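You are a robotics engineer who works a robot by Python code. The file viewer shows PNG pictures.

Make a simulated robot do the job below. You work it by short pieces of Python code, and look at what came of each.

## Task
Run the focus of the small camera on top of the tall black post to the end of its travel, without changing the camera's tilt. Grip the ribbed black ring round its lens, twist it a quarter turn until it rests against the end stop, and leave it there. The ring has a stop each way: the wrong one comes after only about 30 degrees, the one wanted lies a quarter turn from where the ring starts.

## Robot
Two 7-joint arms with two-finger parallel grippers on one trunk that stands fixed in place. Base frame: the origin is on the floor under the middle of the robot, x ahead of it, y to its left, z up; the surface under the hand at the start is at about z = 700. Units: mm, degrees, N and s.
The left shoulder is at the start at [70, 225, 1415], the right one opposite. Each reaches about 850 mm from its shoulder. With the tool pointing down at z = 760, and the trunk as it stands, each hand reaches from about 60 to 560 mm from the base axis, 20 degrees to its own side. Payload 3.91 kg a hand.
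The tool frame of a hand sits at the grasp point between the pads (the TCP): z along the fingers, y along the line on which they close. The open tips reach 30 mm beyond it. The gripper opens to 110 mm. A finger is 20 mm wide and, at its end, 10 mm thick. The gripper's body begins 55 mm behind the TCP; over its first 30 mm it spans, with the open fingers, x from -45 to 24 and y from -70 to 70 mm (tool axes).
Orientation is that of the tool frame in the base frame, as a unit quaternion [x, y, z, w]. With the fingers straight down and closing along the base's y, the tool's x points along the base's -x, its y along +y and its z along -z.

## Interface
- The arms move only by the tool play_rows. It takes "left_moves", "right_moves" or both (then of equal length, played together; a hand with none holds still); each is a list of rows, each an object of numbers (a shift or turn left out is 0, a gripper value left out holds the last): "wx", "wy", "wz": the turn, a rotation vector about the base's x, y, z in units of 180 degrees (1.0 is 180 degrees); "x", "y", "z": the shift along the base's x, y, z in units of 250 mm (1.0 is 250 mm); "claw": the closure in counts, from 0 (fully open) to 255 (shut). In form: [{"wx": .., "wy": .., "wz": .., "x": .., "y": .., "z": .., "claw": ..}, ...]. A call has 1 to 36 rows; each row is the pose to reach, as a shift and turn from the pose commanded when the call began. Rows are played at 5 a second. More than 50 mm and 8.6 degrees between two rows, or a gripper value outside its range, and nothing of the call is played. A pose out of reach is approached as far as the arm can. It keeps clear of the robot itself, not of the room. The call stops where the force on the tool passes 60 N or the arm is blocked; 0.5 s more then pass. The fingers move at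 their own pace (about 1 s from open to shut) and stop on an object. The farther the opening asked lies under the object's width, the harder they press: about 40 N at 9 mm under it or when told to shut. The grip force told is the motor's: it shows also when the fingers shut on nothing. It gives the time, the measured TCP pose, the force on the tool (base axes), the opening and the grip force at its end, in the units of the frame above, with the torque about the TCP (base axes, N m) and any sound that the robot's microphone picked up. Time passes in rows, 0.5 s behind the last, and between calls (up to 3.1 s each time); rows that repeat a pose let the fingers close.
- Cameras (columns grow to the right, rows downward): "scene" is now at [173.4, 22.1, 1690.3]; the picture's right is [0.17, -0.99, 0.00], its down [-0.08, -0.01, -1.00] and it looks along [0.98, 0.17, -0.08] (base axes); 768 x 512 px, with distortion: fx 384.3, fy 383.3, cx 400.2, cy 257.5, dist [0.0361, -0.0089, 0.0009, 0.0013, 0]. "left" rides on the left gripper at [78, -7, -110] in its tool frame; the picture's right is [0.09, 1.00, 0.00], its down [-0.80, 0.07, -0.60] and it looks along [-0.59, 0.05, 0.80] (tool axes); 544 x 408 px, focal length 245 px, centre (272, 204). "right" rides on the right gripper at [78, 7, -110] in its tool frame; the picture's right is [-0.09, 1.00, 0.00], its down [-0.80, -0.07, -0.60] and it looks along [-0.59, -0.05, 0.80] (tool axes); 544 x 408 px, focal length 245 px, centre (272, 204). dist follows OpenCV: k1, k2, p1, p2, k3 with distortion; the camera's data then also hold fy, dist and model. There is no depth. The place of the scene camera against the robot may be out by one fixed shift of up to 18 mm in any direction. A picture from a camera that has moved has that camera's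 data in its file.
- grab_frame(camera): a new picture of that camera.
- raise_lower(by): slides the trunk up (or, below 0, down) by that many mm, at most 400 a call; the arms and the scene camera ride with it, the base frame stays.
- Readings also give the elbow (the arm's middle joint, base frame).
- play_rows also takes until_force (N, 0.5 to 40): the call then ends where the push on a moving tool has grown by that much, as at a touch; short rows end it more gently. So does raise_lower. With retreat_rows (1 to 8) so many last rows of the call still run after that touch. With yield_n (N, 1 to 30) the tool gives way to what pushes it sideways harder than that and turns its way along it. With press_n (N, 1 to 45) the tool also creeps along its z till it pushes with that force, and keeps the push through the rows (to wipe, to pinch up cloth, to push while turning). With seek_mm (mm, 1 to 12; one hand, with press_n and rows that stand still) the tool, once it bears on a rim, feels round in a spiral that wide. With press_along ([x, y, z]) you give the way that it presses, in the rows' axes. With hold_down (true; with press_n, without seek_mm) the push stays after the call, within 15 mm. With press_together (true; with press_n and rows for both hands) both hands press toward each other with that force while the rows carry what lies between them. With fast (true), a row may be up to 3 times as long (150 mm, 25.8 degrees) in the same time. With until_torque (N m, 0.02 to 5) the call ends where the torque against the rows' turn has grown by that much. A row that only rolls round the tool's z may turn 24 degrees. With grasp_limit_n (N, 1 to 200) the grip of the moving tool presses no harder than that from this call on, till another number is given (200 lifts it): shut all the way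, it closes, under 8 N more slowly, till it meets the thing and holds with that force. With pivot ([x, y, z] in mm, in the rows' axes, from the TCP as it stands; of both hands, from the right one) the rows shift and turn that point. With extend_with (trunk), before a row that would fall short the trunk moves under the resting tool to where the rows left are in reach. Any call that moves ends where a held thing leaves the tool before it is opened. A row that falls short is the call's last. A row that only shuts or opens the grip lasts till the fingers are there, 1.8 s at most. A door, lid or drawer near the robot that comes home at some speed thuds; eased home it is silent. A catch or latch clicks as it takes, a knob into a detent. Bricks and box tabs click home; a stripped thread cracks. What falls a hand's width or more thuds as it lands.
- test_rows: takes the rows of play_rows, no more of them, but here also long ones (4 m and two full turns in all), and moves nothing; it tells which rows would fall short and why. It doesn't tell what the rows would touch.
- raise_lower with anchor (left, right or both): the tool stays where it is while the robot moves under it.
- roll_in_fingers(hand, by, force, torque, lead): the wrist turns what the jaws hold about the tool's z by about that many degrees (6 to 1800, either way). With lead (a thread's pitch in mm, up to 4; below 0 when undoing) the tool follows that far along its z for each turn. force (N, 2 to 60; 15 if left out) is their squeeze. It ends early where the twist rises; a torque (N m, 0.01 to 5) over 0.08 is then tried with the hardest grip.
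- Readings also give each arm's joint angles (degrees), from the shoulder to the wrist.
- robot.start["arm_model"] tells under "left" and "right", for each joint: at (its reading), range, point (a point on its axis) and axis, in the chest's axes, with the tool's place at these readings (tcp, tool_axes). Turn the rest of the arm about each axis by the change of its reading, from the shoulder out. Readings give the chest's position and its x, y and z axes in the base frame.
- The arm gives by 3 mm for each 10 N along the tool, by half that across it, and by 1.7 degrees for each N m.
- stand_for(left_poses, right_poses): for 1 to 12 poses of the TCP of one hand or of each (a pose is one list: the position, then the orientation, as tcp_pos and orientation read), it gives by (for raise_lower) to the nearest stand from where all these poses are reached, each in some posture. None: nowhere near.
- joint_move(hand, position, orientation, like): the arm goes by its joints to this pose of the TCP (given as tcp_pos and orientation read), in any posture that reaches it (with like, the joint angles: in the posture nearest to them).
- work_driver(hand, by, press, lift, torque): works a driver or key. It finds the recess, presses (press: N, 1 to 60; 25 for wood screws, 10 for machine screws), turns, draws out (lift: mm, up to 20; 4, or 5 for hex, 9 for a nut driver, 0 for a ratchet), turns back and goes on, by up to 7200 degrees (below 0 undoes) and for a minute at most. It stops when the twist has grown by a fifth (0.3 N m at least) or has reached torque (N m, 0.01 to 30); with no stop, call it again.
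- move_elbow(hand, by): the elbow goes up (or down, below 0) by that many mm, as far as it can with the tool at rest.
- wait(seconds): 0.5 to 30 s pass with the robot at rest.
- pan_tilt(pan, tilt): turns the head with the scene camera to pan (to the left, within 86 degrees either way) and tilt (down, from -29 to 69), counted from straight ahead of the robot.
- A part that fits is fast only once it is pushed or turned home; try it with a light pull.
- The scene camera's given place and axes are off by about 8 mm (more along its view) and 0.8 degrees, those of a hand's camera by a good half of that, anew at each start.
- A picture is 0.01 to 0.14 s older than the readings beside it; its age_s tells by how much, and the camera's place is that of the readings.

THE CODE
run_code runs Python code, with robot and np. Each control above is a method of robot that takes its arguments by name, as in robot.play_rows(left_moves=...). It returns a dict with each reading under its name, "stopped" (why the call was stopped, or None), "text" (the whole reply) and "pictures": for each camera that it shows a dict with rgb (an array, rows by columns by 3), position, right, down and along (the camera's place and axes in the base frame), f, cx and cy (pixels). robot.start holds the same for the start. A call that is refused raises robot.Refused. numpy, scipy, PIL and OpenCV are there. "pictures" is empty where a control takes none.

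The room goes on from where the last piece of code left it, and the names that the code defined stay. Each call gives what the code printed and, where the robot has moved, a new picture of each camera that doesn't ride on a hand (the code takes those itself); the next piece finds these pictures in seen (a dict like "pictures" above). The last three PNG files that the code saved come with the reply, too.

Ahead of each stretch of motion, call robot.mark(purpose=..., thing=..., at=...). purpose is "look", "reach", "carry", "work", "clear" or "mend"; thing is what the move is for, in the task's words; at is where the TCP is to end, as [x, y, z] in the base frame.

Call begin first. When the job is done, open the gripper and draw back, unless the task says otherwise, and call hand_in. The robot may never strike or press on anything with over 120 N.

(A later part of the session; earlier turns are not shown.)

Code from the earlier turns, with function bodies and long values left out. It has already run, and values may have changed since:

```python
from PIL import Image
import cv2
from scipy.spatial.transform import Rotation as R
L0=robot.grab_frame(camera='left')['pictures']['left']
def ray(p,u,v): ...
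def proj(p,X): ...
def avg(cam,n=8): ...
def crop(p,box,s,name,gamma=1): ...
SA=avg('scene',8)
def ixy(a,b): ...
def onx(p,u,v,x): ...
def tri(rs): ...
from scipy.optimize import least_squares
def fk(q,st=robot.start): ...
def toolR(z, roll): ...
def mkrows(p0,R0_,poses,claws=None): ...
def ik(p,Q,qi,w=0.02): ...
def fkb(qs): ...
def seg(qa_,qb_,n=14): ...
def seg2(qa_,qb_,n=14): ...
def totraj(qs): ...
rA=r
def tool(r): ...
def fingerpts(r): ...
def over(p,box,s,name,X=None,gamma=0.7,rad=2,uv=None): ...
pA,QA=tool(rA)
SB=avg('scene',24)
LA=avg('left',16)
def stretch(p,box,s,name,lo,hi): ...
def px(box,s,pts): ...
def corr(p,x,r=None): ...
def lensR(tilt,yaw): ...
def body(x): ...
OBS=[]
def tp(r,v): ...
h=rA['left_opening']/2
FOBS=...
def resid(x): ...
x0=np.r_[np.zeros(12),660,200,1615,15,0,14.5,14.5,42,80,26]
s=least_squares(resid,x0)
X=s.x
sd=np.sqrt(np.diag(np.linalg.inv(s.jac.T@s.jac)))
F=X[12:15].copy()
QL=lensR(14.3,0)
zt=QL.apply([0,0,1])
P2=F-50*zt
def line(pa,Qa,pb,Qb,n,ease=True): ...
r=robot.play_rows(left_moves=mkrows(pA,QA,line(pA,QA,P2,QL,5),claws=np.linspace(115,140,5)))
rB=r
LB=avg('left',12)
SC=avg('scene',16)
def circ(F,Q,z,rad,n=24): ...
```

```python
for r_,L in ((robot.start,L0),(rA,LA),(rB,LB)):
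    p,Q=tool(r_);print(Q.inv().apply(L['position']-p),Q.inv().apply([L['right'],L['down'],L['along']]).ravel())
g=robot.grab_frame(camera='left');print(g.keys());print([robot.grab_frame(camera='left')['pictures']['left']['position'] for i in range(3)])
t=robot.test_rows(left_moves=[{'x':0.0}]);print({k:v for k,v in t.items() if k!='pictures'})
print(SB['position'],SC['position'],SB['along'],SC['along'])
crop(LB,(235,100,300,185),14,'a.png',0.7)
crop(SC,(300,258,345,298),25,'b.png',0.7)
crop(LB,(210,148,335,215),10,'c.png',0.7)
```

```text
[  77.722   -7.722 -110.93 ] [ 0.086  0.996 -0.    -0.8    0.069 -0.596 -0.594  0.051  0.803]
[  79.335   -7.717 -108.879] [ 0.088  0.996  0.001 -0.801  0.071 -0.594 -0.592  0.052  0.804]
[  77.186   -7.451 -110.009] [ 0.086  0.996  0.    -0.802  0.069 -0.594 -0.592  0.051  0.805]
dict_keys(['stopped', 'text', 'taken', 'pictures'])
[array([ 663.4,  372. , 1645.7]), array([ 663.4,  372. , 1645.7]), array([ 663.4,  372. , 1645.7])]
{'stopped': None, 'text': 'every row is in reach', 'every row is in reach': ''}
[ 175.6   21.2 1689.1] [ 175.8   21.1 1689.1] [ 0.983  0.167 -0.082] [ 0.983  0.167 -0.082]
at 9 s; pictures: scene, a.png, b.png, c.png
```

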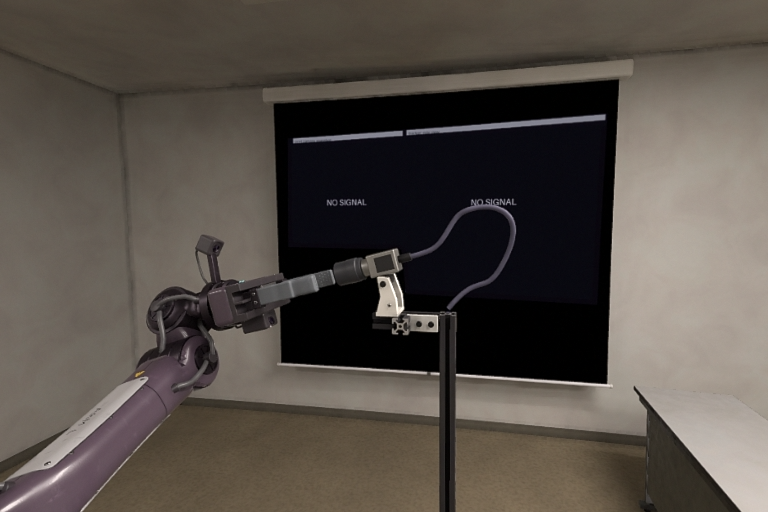

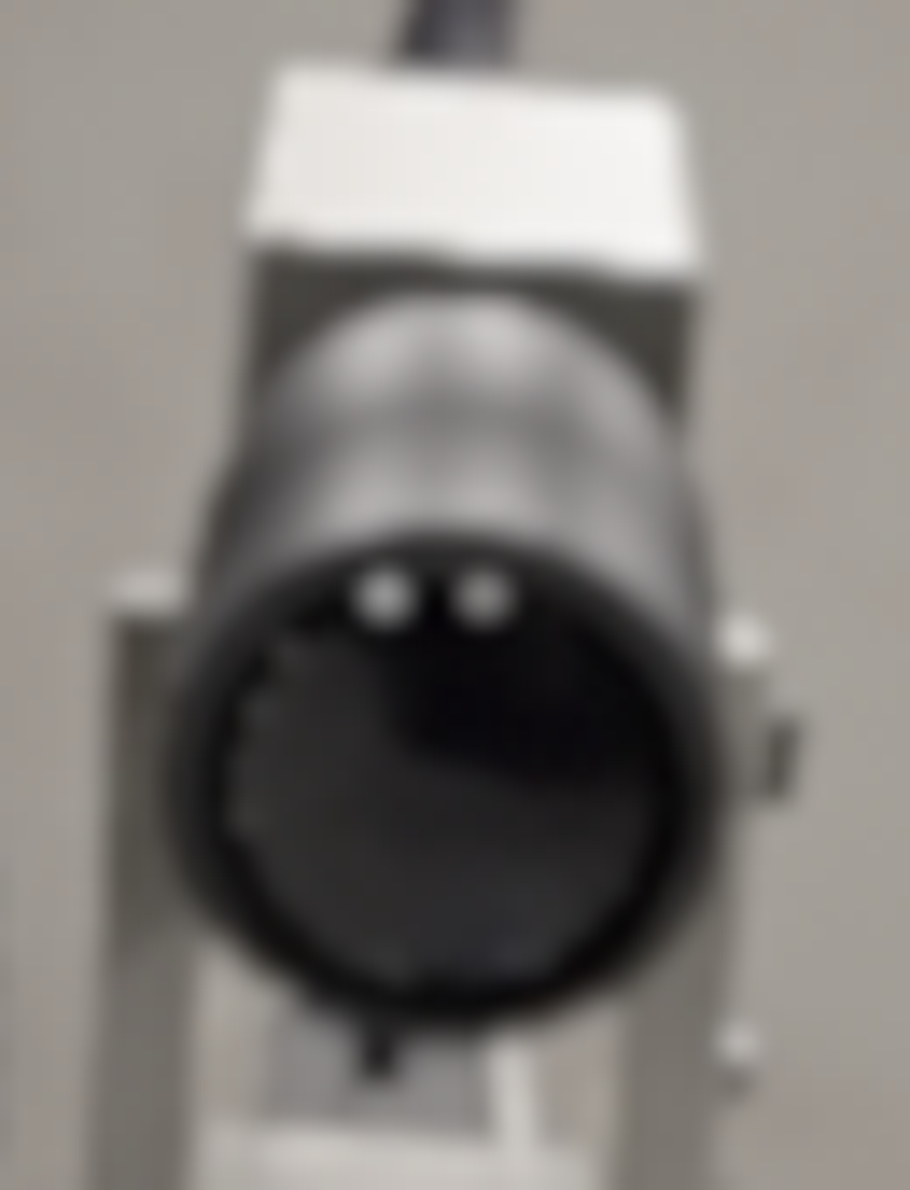

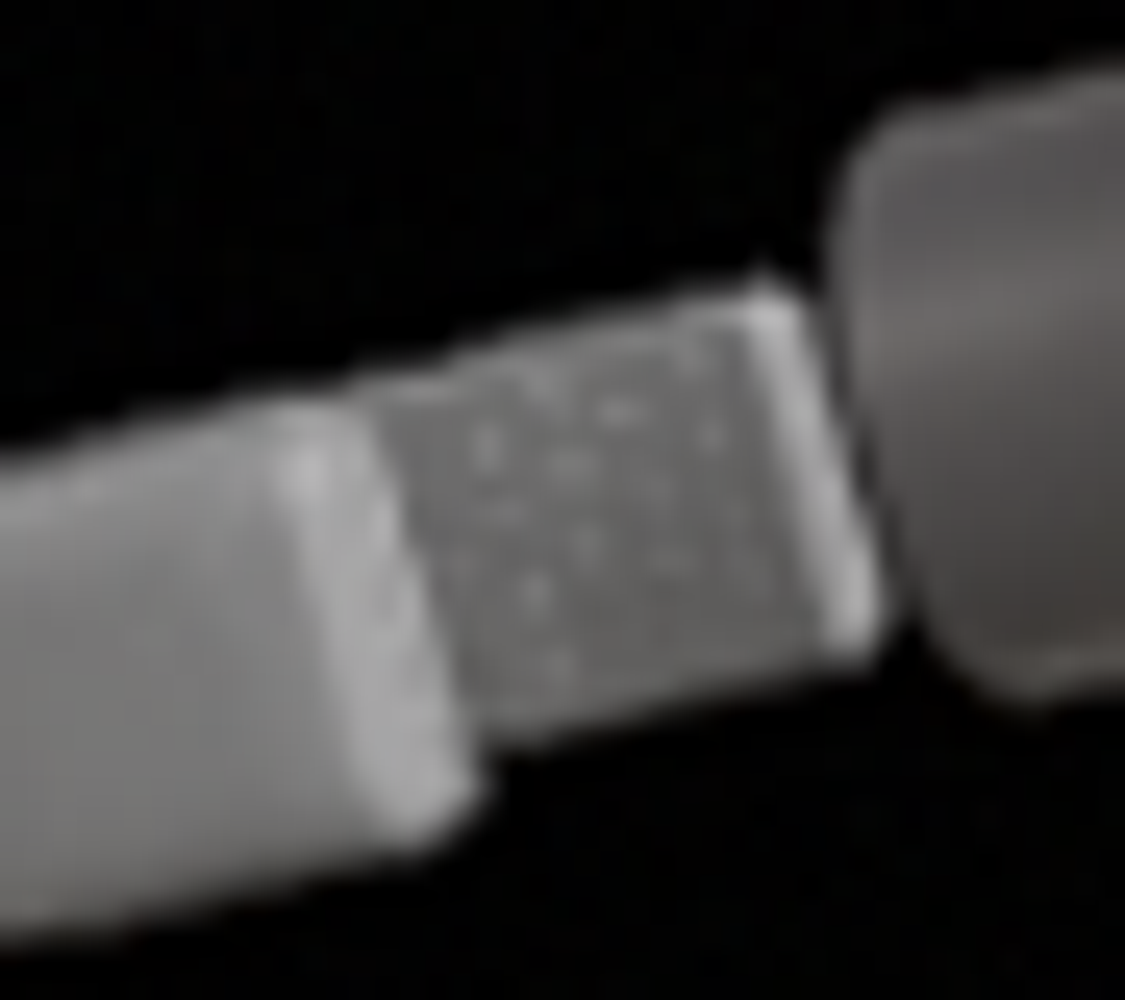

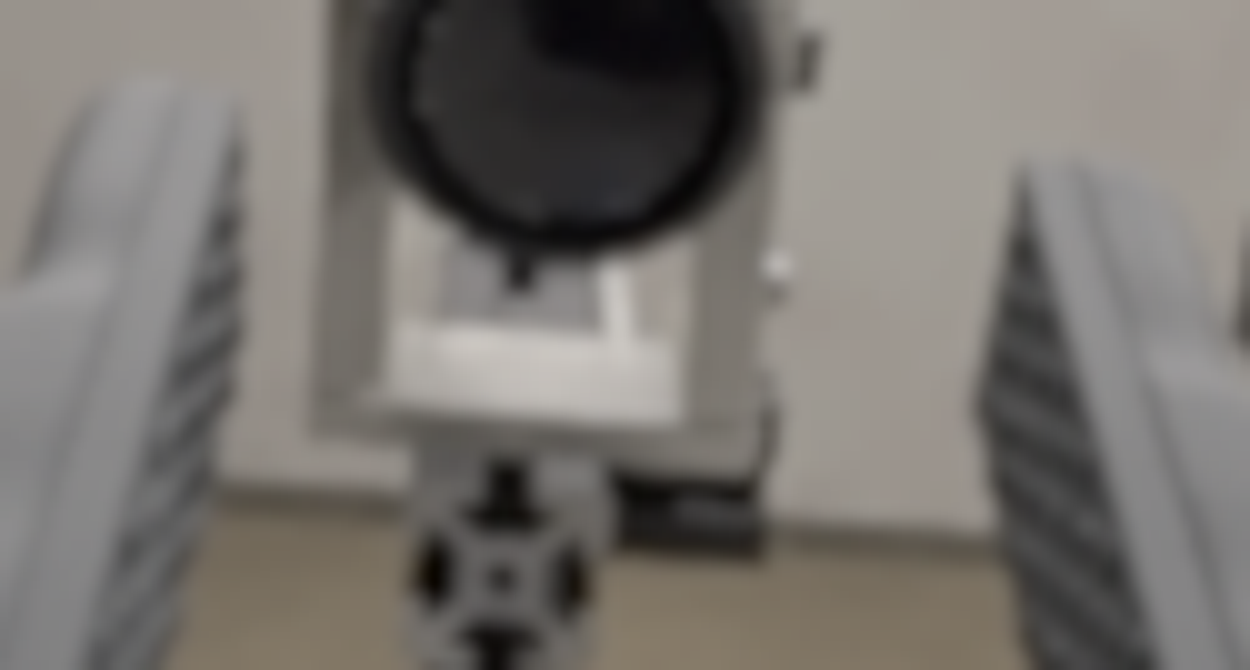

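```python
CAX=np.array([[0.0867,0.996,0.0],[-0.801,0.0697,-0.5946],[-0.5926,0.0514,0.804]])
def handcam(p,Q,x):
    D=R.from_rotvec(np.radians(x[3:6]));a=Q.apply(D.apply(CAX))
    return dict(position=p+Q.apply(np.array([78,-7.3,-110])+x[:3]),right=a[0],down=a[1],along=a[2],f=245.2,cx=272.,cy=204.)
def fromcam(L):
    Q=R.from_matrix(np.array([L['right'],L['down'],L['along']]).T@CAX);return L['position']-Q.apply([78,-7.3,-110]),Q
FR=[(rA,LA),(rB,LB)]
SO=[(o[0],o[2],o[3],o[4]) for o in OBS if o[1] is None]
HO=[(0,o[2],o[3],o[4]) for o in OBS if o[1] is not None]
for k,uv in dict(fft=(243,243),nft=(703,278),frt=(280,62),nrt=(674,93),front=(445,782)).items(): HO.append((1,k,px((235,100),14,uv),0.4))
hA=rA['left_opening']/2;hB=rB['left_opening']/2
FS=[(SB,0,[0,hA+5,30],px((240,260),20,(382,484))),(SB,0,[0,-hA-5,30],px((240,260),20,(964,333))),
    (SC,1,[0,hB+5,30],px((300,258),25,(375,620))),(SC,1,[0,-hB-4,30],px((300,258),25,(815,474)))]
FH=[([0,-hA,30],px((170,90),6,(324,482))),([0,hA,30],px((170,90),6,(901,528))),([0,-hB,30],px((210,148),10,(241,228))),([0,hB,30],px((210,148),10,(1000,287)))]
def frames(x):
    out=[]
    for i,(r_,L) in enumerate(FR):
        p,Q=tool(r_);p2,Q2=fromcam(L);d=x[22+6*i:28+6*i]
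        out.append(((p+p2)/2+d[:3],R.from_rotvec(np.radians(d[3:]))*Q))
    return out
def resid(x):
    B=body(x);Ql=lensR(x[15],x[16]);out=[x[:3]/12,x[3:6]/0.6,x[6:9]/2.5,x[9:12]/0.35,(x[22:].reshape(-1,6)/[.7,.7,.7,.1,.1,.1]).ravel()]
    fr=frames(x);W=lambda k:x[12:15]+Ql.apply(B[k])
    for p,k,uv,sg in SO: out.append((proj(corr(p,x[:6]),W(k))[0]-uv)/sg)
    for i,k,uv,sg in HO: out.append((proj(handcam(*fr[i],x[6:12]),W(k))[0]-uv)/sg)
    for p,i,v,uv in FS: out.append((proj(corr(p,x[:6]),fr[i][0]+fr[i][1].apply(v))[0]-uv)/0.3)
    for v,uv in FH: out.append((proj(handcam(np.zeros(3),R.identity(),x[6:12]),np.array(v))[0]-uv)/np.array([0.5,1.2]))
    return np.concatenate(out)
s=least_squares(resid,np.r_[X[:22],np.zeros(12)]);X=s.x;sd=np.sqrt(np.diag(np.linalg.inv(s.jac.T@s.jac)))
print(X[:6],X[6:12]);print(X[12:22],sd[12:22],X[22:]);print(s.fun[24:].reshape(-1,2).T)
pB,QB=frames(X)[1];print(pB,QB.inv().apply(X[12:15]-pB),np.degrees((QB.inv()*lensR(X[15],X[16])).as_rotvec()))
# silhouette-based tilt
def edge(p,u,v0,v1):
    g=p['rgb'].mean(2)[:,u];st=1 if v1>v0 else -1
    for v in range(v0,v1,st):
        if g[v+st]>22: 
            th=0.5*max(g[v+st],g[v+2*st],g[v+3*st])
            for w in range(v-st,v+4*st,st):
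                if g[w]<th<=g[w+st]: return w+st*(th-g[w])/(g[w+st]-g[w])
for p in (SA,SB,SC):
    c=corr(p,X[:6]);o=[]
    for us,v0,v1,xx in ((range(369,394),244,262,659.5+14),(range(344,362),294,275,659.5),(range(339,355),252,270,659.5)):
        W=np.array([onx(c,u,edge(p,u,v0+(6 if u<380 and v0==244 else (3 if v0==244 else 0)),v1),xx) for u in us]);o.append(-np.degrees(np.arctan(np.polyfit(W[:,1],W[:,2],1)[0])))
    print(o)
```

```text
[  8.552  10.561 -15.963   0.103  -0.088   0.619] [ 0.722  0.766 -1.216  0.097  0.023  0.02 ]
[ 659.236  200.037 1612.013   14.059    0.038   13.645   13.563   44.493
   81.946   28.979] [0.614 0.867 0.631 0.38  0.389 0.246 0.158 0.687 0.947 0.62 ] [ 0.419 -0.41  -0.209  0.029  0.029  0.026 -0.448  0.374  0.264 -0.031
  0.004 -0.034]
[[-0.916  0.986  1.144 -2.056  0.201 -1.027  1.572  0.04   0.103 -1.039
   0.179 -0.203  0.701 -0.022  0.012 -0.445  0.684  0.198 -0.236 -0.068
   0.615 -0.978 -0.115 -0.436  0.432 -0.137]
 [-0.404 -0.442  2.405 -1.564 -0.94   0.318 -0.566  0.166 -0.611 -0.741
   0.406  0.768  0.546 -1.937 -1.165  0.158  0.923  2.385  0.506 -0.398
   0.961 -0.31  -0.566 -0.791 -0.289 -0.35 ]]
[ 655.266  246.749 1597.638] [ 2.5   -4.206 48.79 ] [ 0.31  -0.108 -0.065]
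[np.float64(14.580286391808585), np.float64(11.93213740274405), np.float64(15.7187046995587)]
[np.float64(14.495898183225215), np.float64(13.76536781300441), np.float64(16.169875366390748)]
[np.float64(14.566367369357218), np.float64(13.828799550877038), np.float64(16.130704194880053)]
at 9 s; pictures: none, as the robot has not moved
```

```python
F=X[12:15].copy();QL=lensR(14.35,0);zt=QL.apply([0,0,1])
P3=F-1.5*zt
robot.mark(purpose='reach',thing='ribbed black focus ring',at=P3.tolist())
r=robot.play_rows(left_moves=mkrows(pB,QB,line(pB,QB,P3,QL,5),claws=np.linspace(145,162,5)));print(r['text']);rC=r
LC=avg('left',12);SD=avg('scene',16)
print(P3,fromcam(LC)[0])
crop(LC,(215,110,335,240),8,'a.png',0.7)
over(corr(SD,X[:6]),(290,240,410,305),10,'b.png',np.vstack([fingerpts(rC),F]))
```

```text
t: 11.0
left_tcp_pos: [660.5, 199.1, 1611.7]
left_orientation: [0.434, -0.434, 0.56, 0.557]
left_wrist_force: [0.4, 0.3, -0.4]
left_torque: [-0.01, -0.02, 0.01]
left_opening: 41.3
left_gripper_force: 0.0
left_joint angles: [96.0, 27.9, -77.9, 27.7, 54.8, 86.0, -24.2]
left_elbow: [341.3, 352.0, 1446.0]
right_tcp_pos: [429.3, -225.2, 1411.0]
right_orientation: [0.0, 1.0, -0.001, -0.001]
right_wrist_force: [0.1, 0.6, -0.8]
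right_torque: [0.01, 0.0, 0.01]
right_opening: 110.1
right_gripper_force: 0.1
right_joint angles: [-18.6, 146.2, 44.3, 105.1, -83.2, 52.7, 140.5]
right_elbow: [166.5, -381.8, 1651.3]
left joints allow a turn about the tool's z of: [120.0, -300.0]
trunk travel left (down, up): [-910.0, 30.0]
chest position: [7.2, 1.0, 1413.8]
chest axes: [[1.0, 0.0, -0.0045], [0.0, 1.0, -0.0003], [0.0045, 0.0003, 1.0]]
head pan, tilt: [9.6, 4.4]
[ 659.236  201.49  1611.641] [ 659.993  199.6   1612.125]
at 11 s; pictures: scene, a.png, b.png
```

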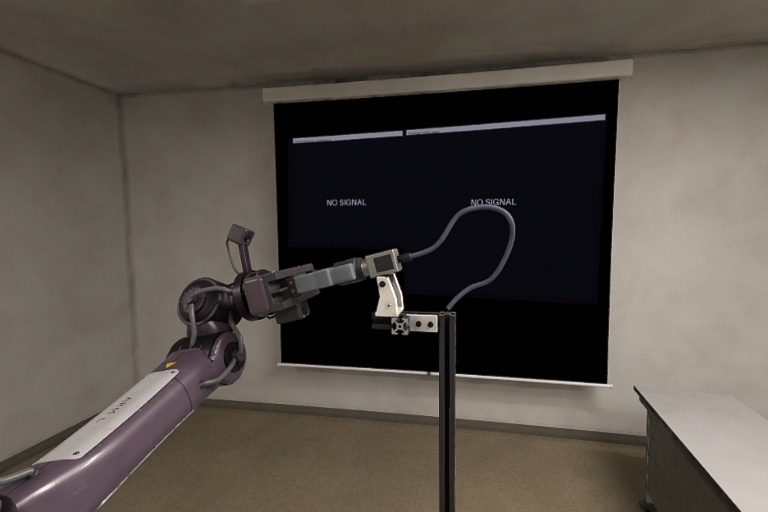

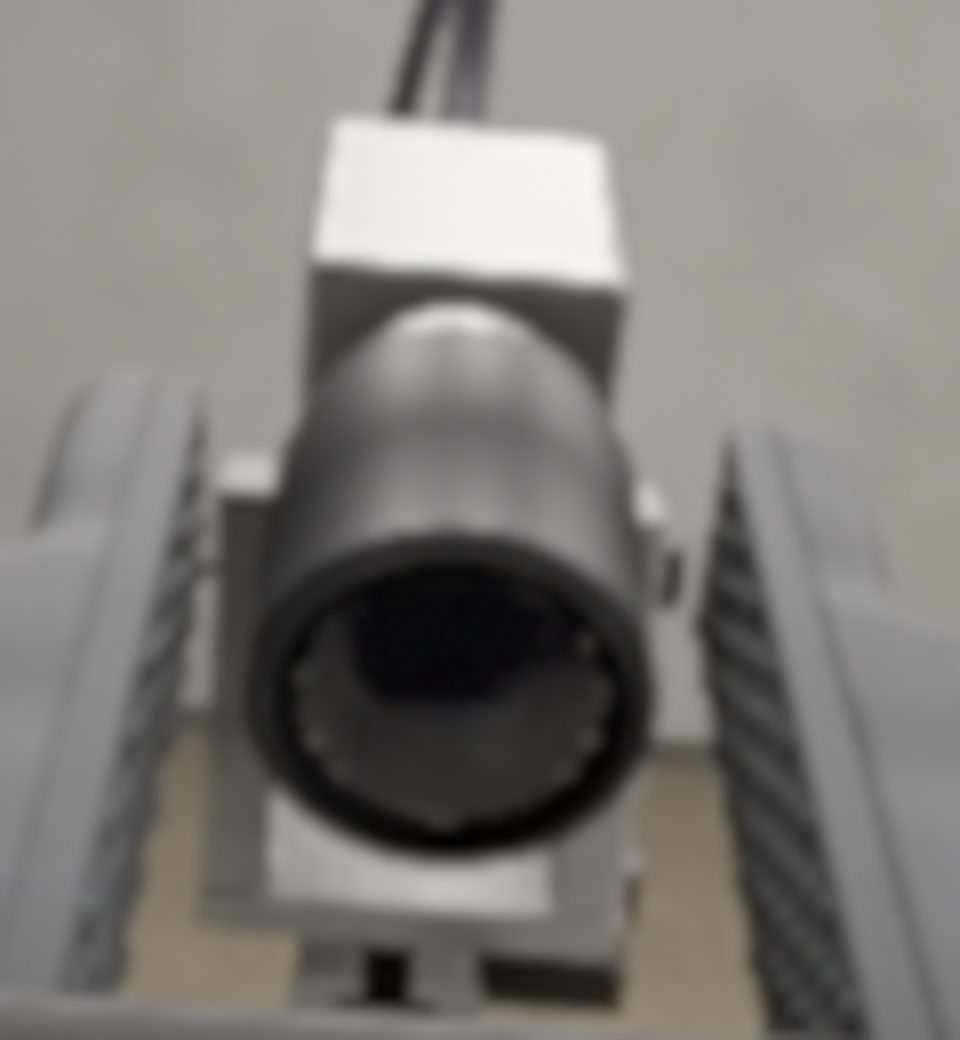

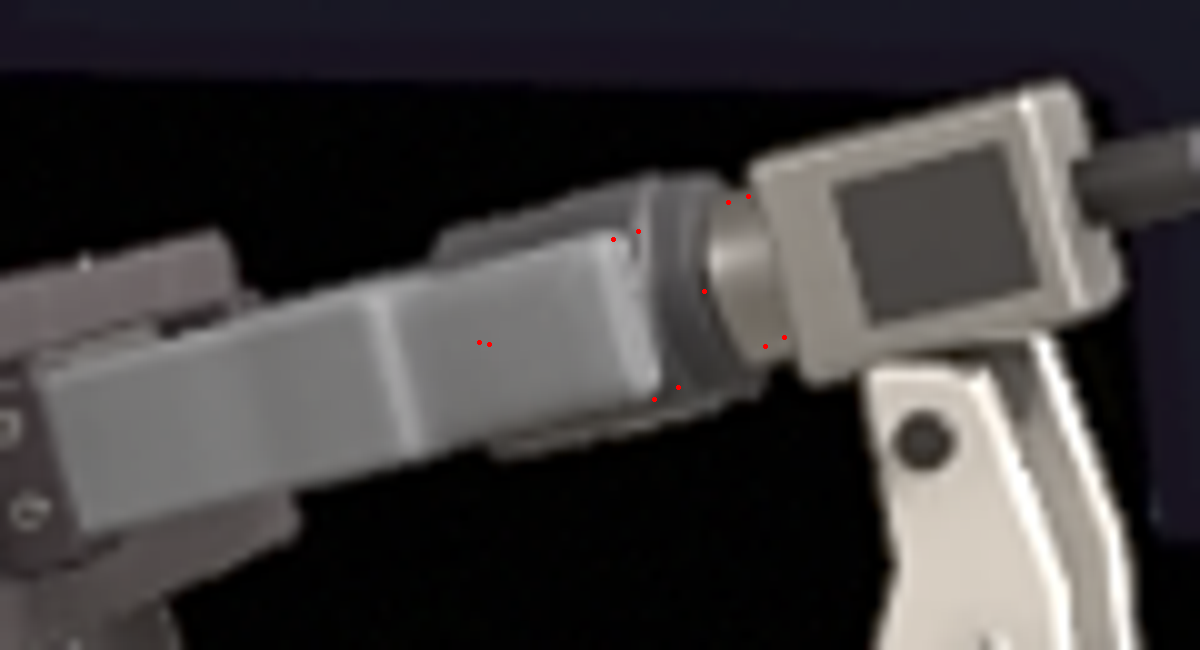

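```python
FR.append((rC,LC));hC=rC['left_opening']/2
for k,uv in dict(fft=(309,262),nft=(628,289),frt=(335,117),nrt=(604,141)).items(): HO.append((2,k,px((215,110),8,uv),0.4))
# ellipse centre -> true centre bias is small; allow for it
HO.append((2,'front',px((215,110),8,(450,706)),0.7))
FS.append((SD,2,[0,hC+5,30],px((290,240),10,(632,313))))
FH+= [([0,-hC,30],px((215,110),8,(203,495))),([0,hC,30],px((215,110),8,(712,533)))]
s=least_squares(resid,np.r_[X,np.zeros(6)]);X=s.x;sd=np.sqrt(np.diag(np.linalg.inv(s.jac.T@s.jac)))
print(X[:6],X[6:12]);print(X[12:22],sd[12:22],X[22:]);print(s.fun[30:].reshape(-1,2).T)
pC,QC=frames(X)[2];print(pC,QC.inv().apply(X[12:15]-pC),np.degrees((QC.inv()*lensR(X[15],X[16])).as_rotvec()))
c=handcam(pC,QC,X[6:12]);c['rgb']=LC['rgb'];Ql=lensR(X[15],X[16])
over(c,(215,110,335,240),8,'a.png',np.vstack([circ(X[12:15],Ql,0,14),circ(X[12:15],Ql,14,15.5),pC+QC.apply([[sx*10,sy*hC,z] for sx in(-1,1) for sy in (-1,1) for z in (-10,0,10,20,30)])]))
for sg in(1,-1):
    print(robot.test_rows(left_moves=[dict(zip(('wx','wy','wz'),map(float,zt*sg*a/180))) for a in (35,70,105)])['text'])
```

```text
[  7.18    8.637 -16.245   0.192  -0.124   0.693] [ 0.603  1.208 -1.208  0.268  0.066  0.019]
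[ 659.823  199.436 1612.13    13.926    0.163   13.729   13.514   44.513
   82.126   28.934] [0.471 0.63  0.497 0.346 0.338 0.228 0.119 0.561 0.739 0.574] [ 0.698 -0.572 -0.133  0.04   0.026  0.029  0.034  0.012  0.319 -0.024
  0.002 -0.028 -0.756  0.53  -0.13  -0.022  0.012  0.004]
[[-0.857  1.039  1.092 -2.017  0.231 -1.095  1.921  0.011  0.243 -1.26
   0.397 -0.334  0.534  0.122 -0.229 -0.219  0.523 -0.021 -0.144  0.462
  -0.39   0.188  0.447 -0.193 -0.211  0.576 -1.087 -0.114 -0.18  -0.411
   0.36  -0.138  0.769 -0.753]
 [-0.527 -0.517  2.379 -1.62  -0.952  0.37  -0.831  0.044 -0.644 -0.753
   0.576  0.95   0.311 -2.049 -1.242  0.293  1.079  2.081  0.227 -0.005
  -0.06  -0.341  1.13   0.454 -0.232  0.75  -0.325  0.637 -0.589 -0.691
  -0.299 -0.264 -0.771 -0.615]]
[ 659.49   199.88  1611.782] [ 0.225 -0.332  0.517] [ 0.001 -0.396 -0.141]
every row is in reach
every row is in reach
at 11 s; pictures: scene, a.png
```

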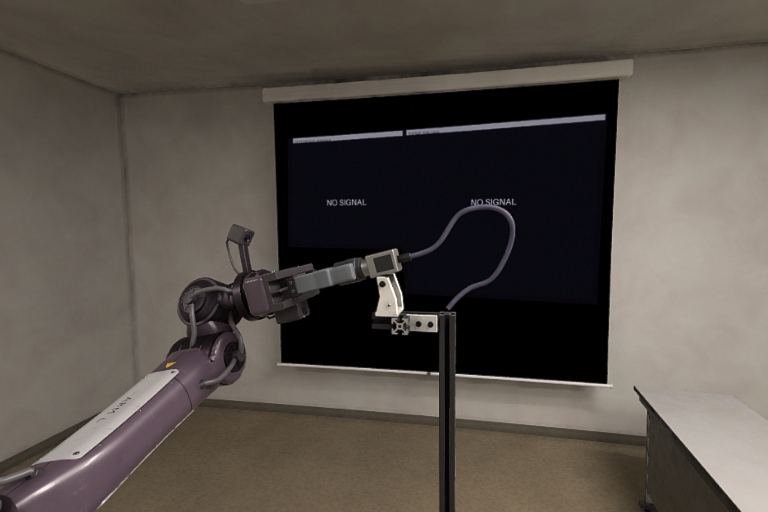

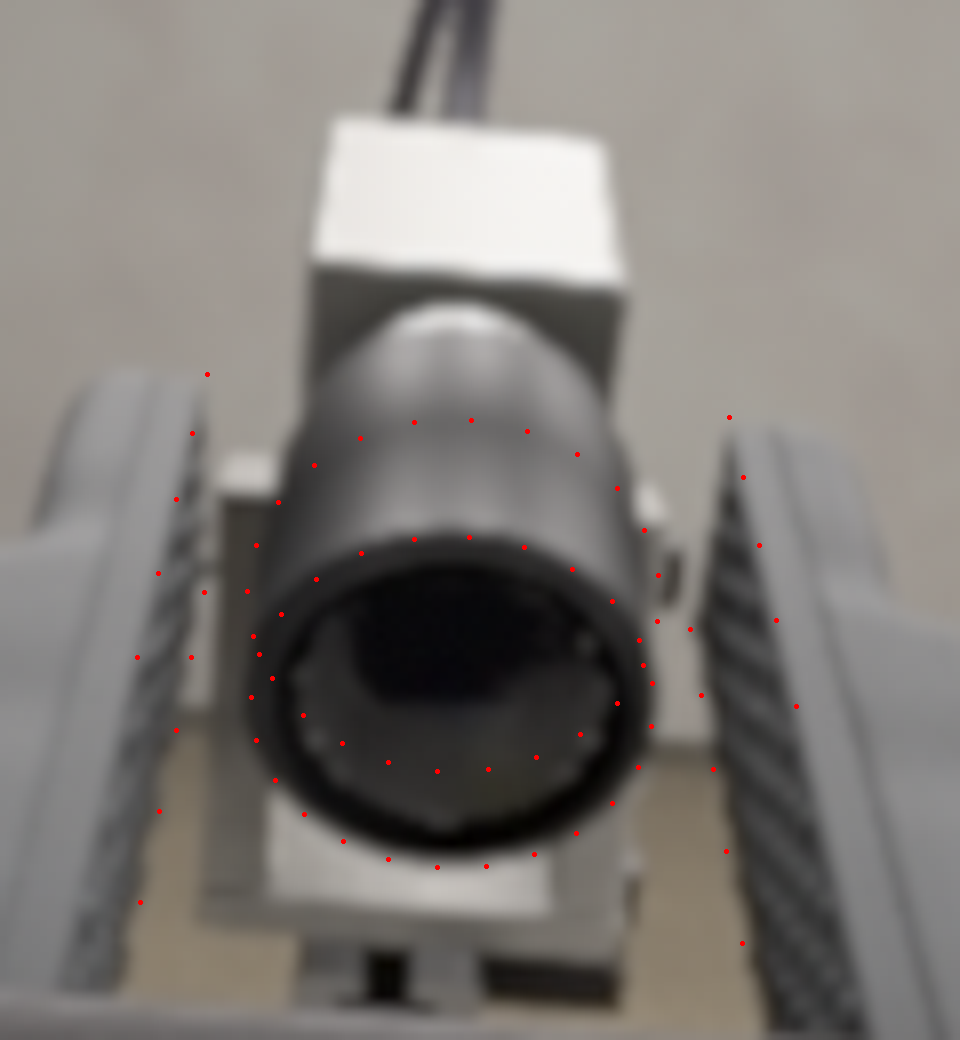

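```python
def brief(r):
    p,Q=tool(r)
    roll=np.degrees((QL.inv()*Q).as_rotvec())
    print('t',r['t'],'stop',r['stopped'],'| p',QL.inv().apply(p-F).round(1),'rot',roll.round(1),'F',QL.inv().apply(r['left_wrist_force']).round(1),'T',QL.inv().apply(r['left_torque']).round(3),'open',r['left_opening'],r['left_gripper_force'])
    for l in r['text'].split('\n'):
        if not l.startswith(('t:','left_','right_','chest','head','trunk')):print('   ',l)
F=X[12:15].copy()
def row(d=(0,0,0),a=0,**k):
    d=QL.apply(d)/250;w=zt*a/180
    return dict(x=float(d[0]),y=float(d[1]),z=float(d[2]),wx=float(w[0]),wy=float(w[1]),wz=float(w[2]),**k)
robot.mark(purpose='reach',thing='ribbed black focus ring',at=(F-1.5*zt).tolist())
d=(0,0,-2)
r=robot.play_rows(left_moves=[row(d,claw=255)]*4,grasp_limit_n=15);brief(r);rD=r
LD=avg('left',12);SE=avg('scene',12)
crop(LD,(215,110,335,240),8,'a.png',0.7);crop(SE,(290,240,410,305),10,'b.png',0.7)
```

```text
t 12.2 stop None | p [-1.2 -0.5 -2. ] rot [ 0.2  0.1 -0.1] F [-0.8  0.4  0.7] T [0.051 0.05  0.003] open 30.6 11.8
    left joints allow a turn about the tool's z of: [120.0, -290.0]
at 12 s; pictures: scene, a.png, b.png
```

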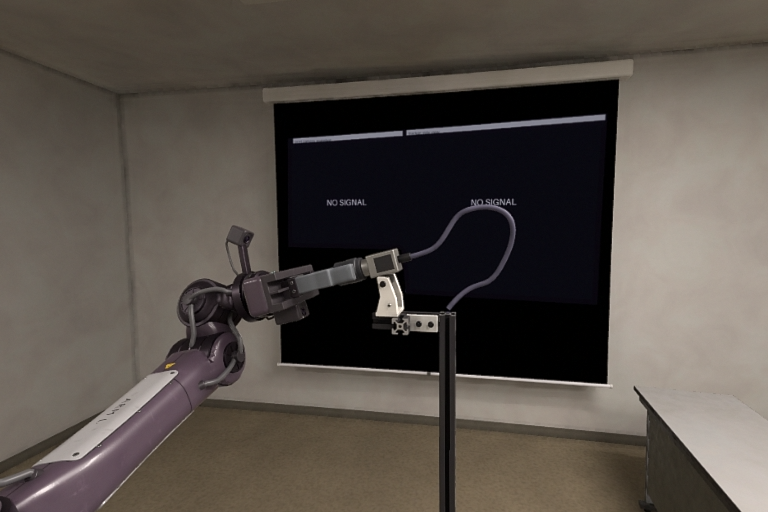

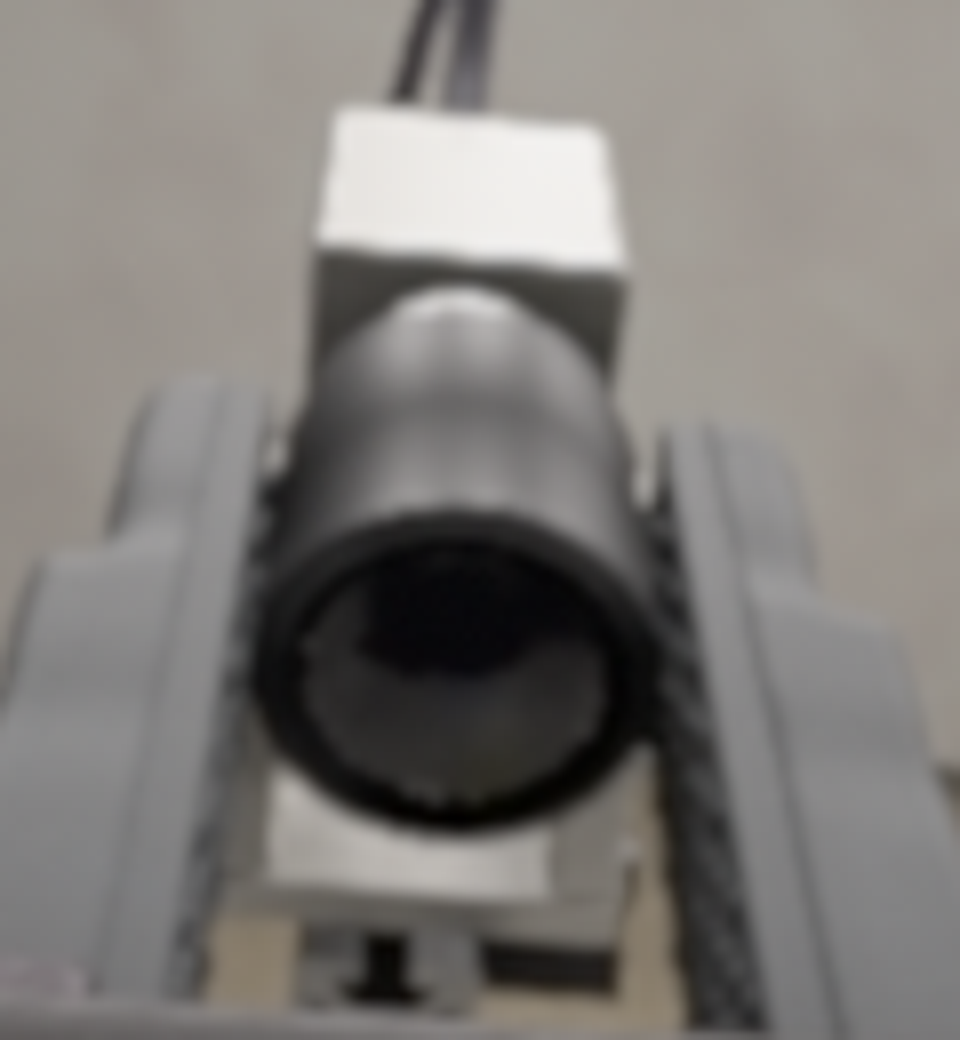

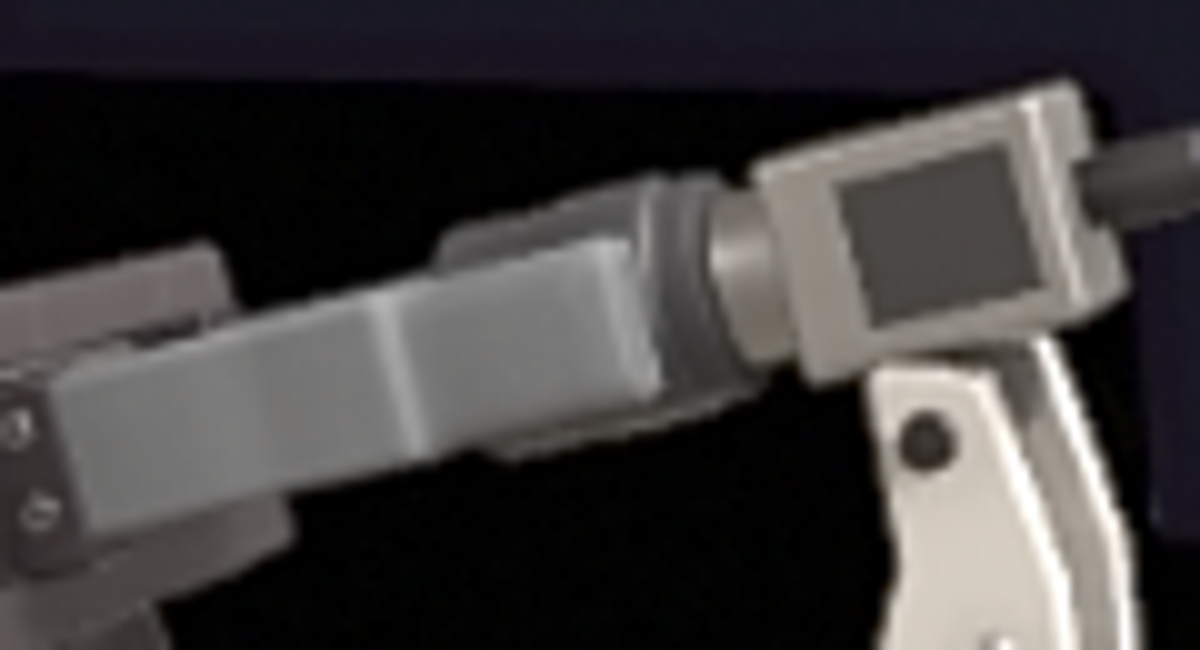

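```python
off=np.array([1.0,0.2,0])  # lens axis from the TCP, tool axes
def turnrows(a0,angs,corr_=(0,0,0)):
    o=lambda a:R.from_euler('z',a,degrees=True).apply(off)
    return [row(o(a0)-o(a0+a)+np.array(corr_)*min(1,(i+1)/3),a) for i,a in enumerate(angs)]
robot.mark(purpose='work',thing='ribbed black focus ring',at=(F-2*zt).tolist())
r=robot.play_rows(left_moves=turnrows(0,-np.arange(1,8)*3.0),until_torque=0.18);brief(r);rE=r
LE=avg('left',8);SF=avg('scene',8)
crop(LE,(215,110,335,240),8,'a.png',0.7);crop(SF,(290,240,410,305),10,'b.png',0.7)
```

```text
t 14.2 stop None | p [-1.1 -0.1 -2. ] rot [  0.5   0.3 -21.2] F [-0.1 -1.   0.7] T [-0.007 -0.01  -0.012] open 30.5 11.8
    left joints allow a turn about the tool's z of: [140.0, -270.0]
at 14 s; pictures: scene, a.png, b.png
```

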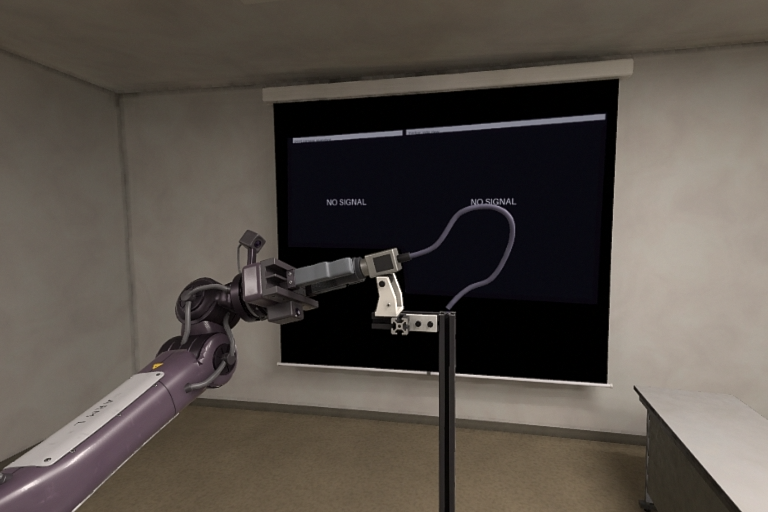

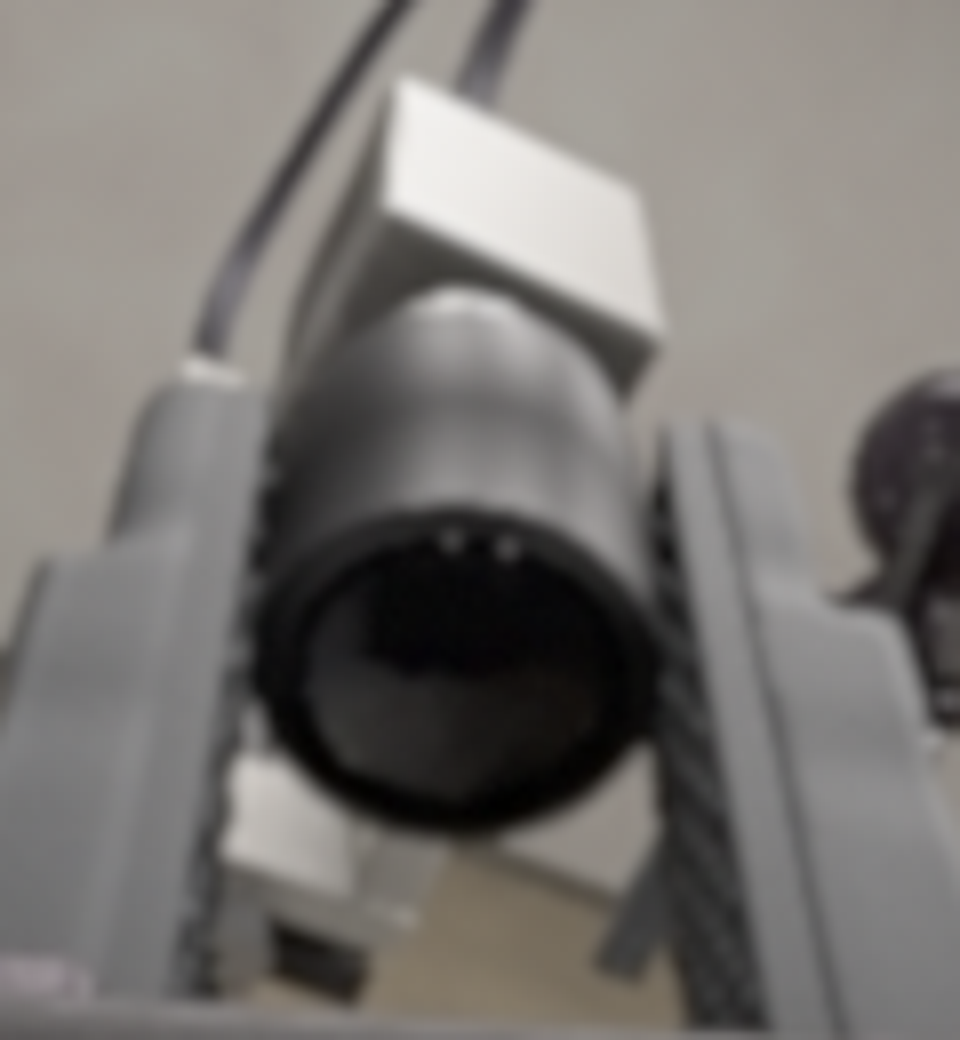

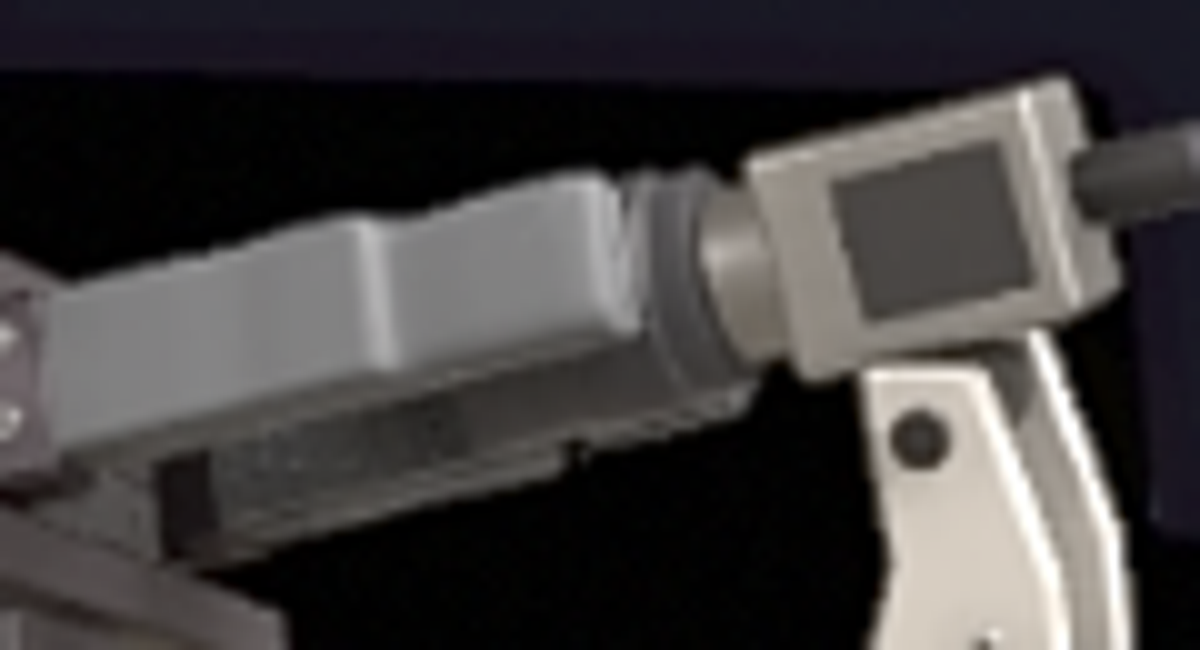

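```python
r=robot.play_rows(left_moves=turnrows(-21,-np.arange(1,13)*2.5),until_torque=0.08);brief(r);rF=r
LF=avg('left',8);SG=avg('scene',8)
crop(LF,(215,110,335,240),8,'a.png',0.7);crop(SG,(290,240,410,305),10,'b.png',0.7)
```

```text
t 17.3 stop None | p [-1.   0.1 -2.2] rot [  0.4   0.1 -51.2] F [ 0.8 -1.   0.5] T [-0.015  0.02   0.017] open 30.5 12.0
    left joints allow a turn about the tool's z of: [170.0, -240.0]
at 17 s; pictures: scene, a.png, b.png
```

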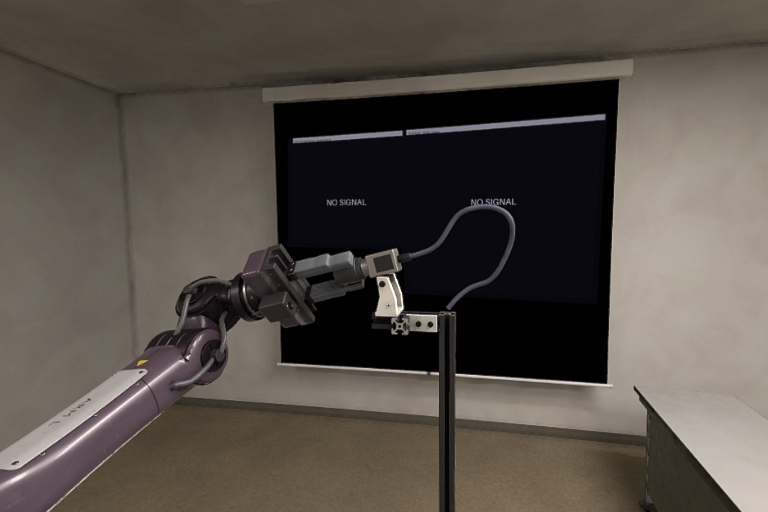

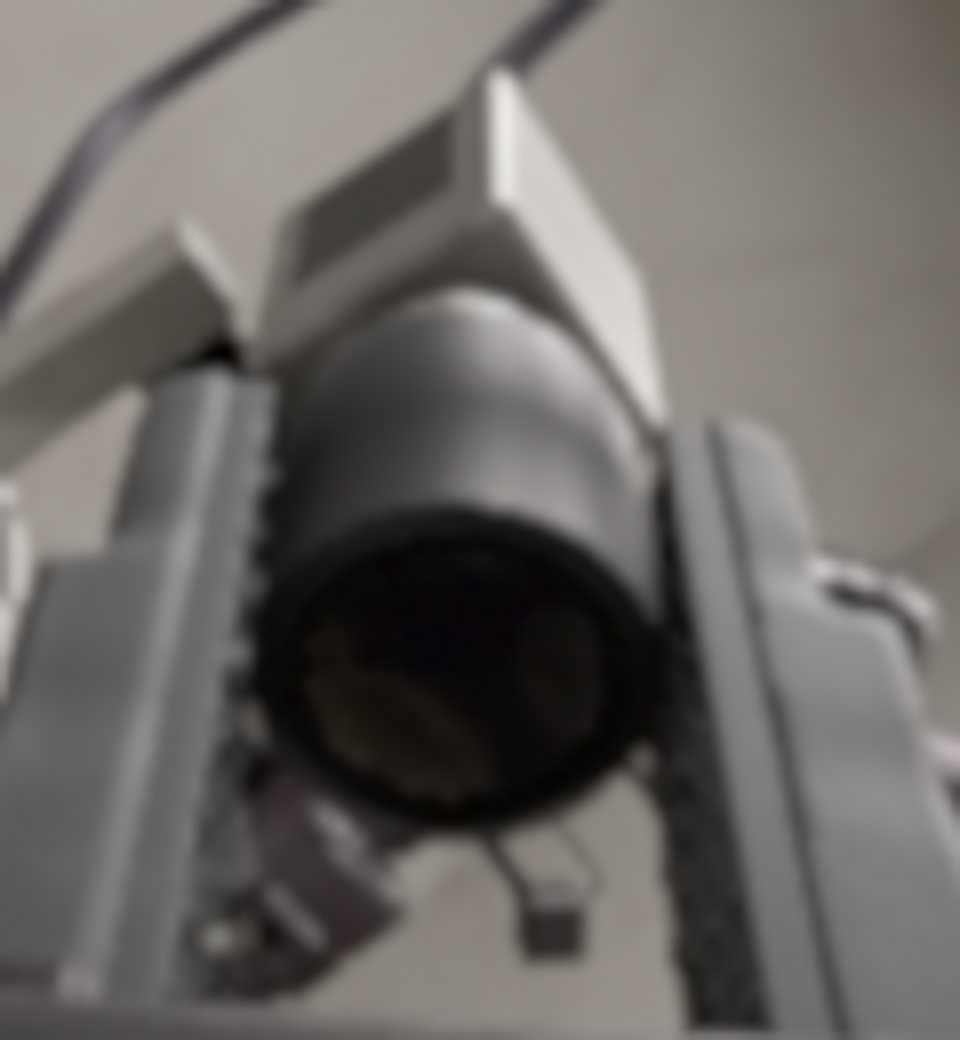

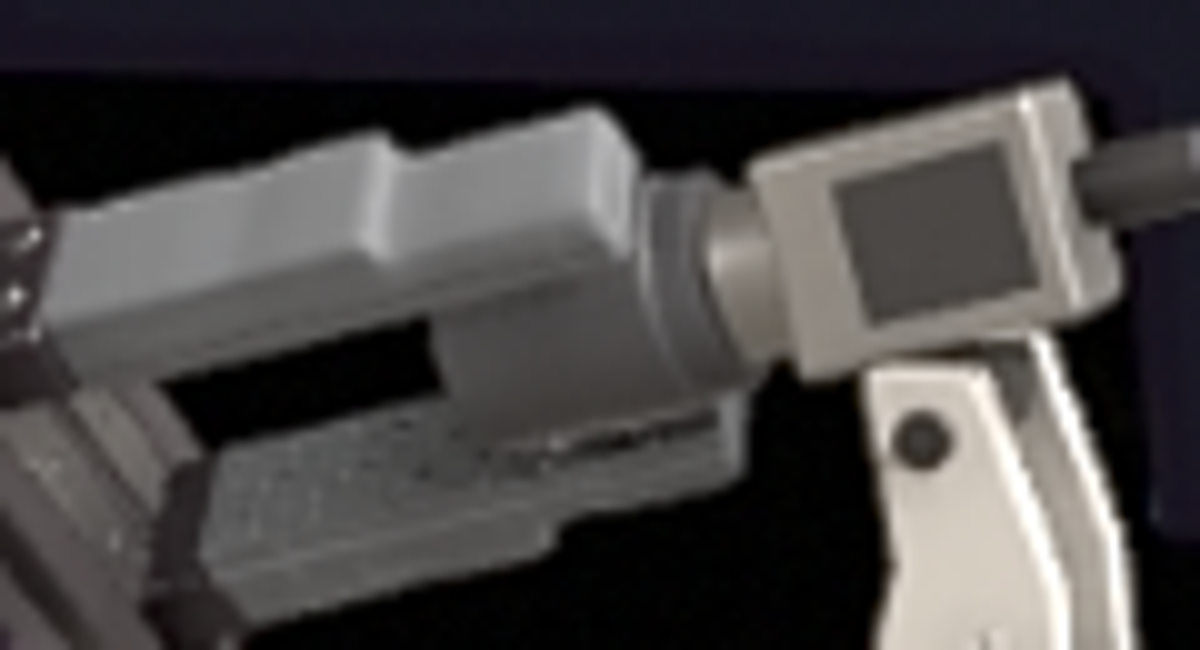

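```python
angs=-np.r_[np.arange(1,9)*4.0,32+np.arange(1,15)*1.5]
r=robot.play_rows(left_moves=turnrows(-51,angs,(0.1,-0.1,0)),until_torque=0.08);brief(r);rG=r
LG=avg('left',8);SH=avg('scene',8)
crop(LG,(215,110,335,240),8,'a.png',0.7);crop(SH,(290,240,410,305),10,'b.png',0.7)
```

```text
t 20.6 stop stopped in row 15 (left hand): the torque grew by the amount asked; the commanded pose is now the measured one | p [-0.6  0.  -1.4] rot [  0.8  -0.5 -90.1] F [-3.2 -1.6  2.9] T [ 0.017 -0.05  -0.027] open 30.5 11.8
    left joints allow a turn about the tool's z of: [210.0, -190.0]
    stopped in row 15 (left hand): the torque grew by the amount asked; the commanded pose is now the measured one
at 21 s; pictures: scene, a.png, b.png
```

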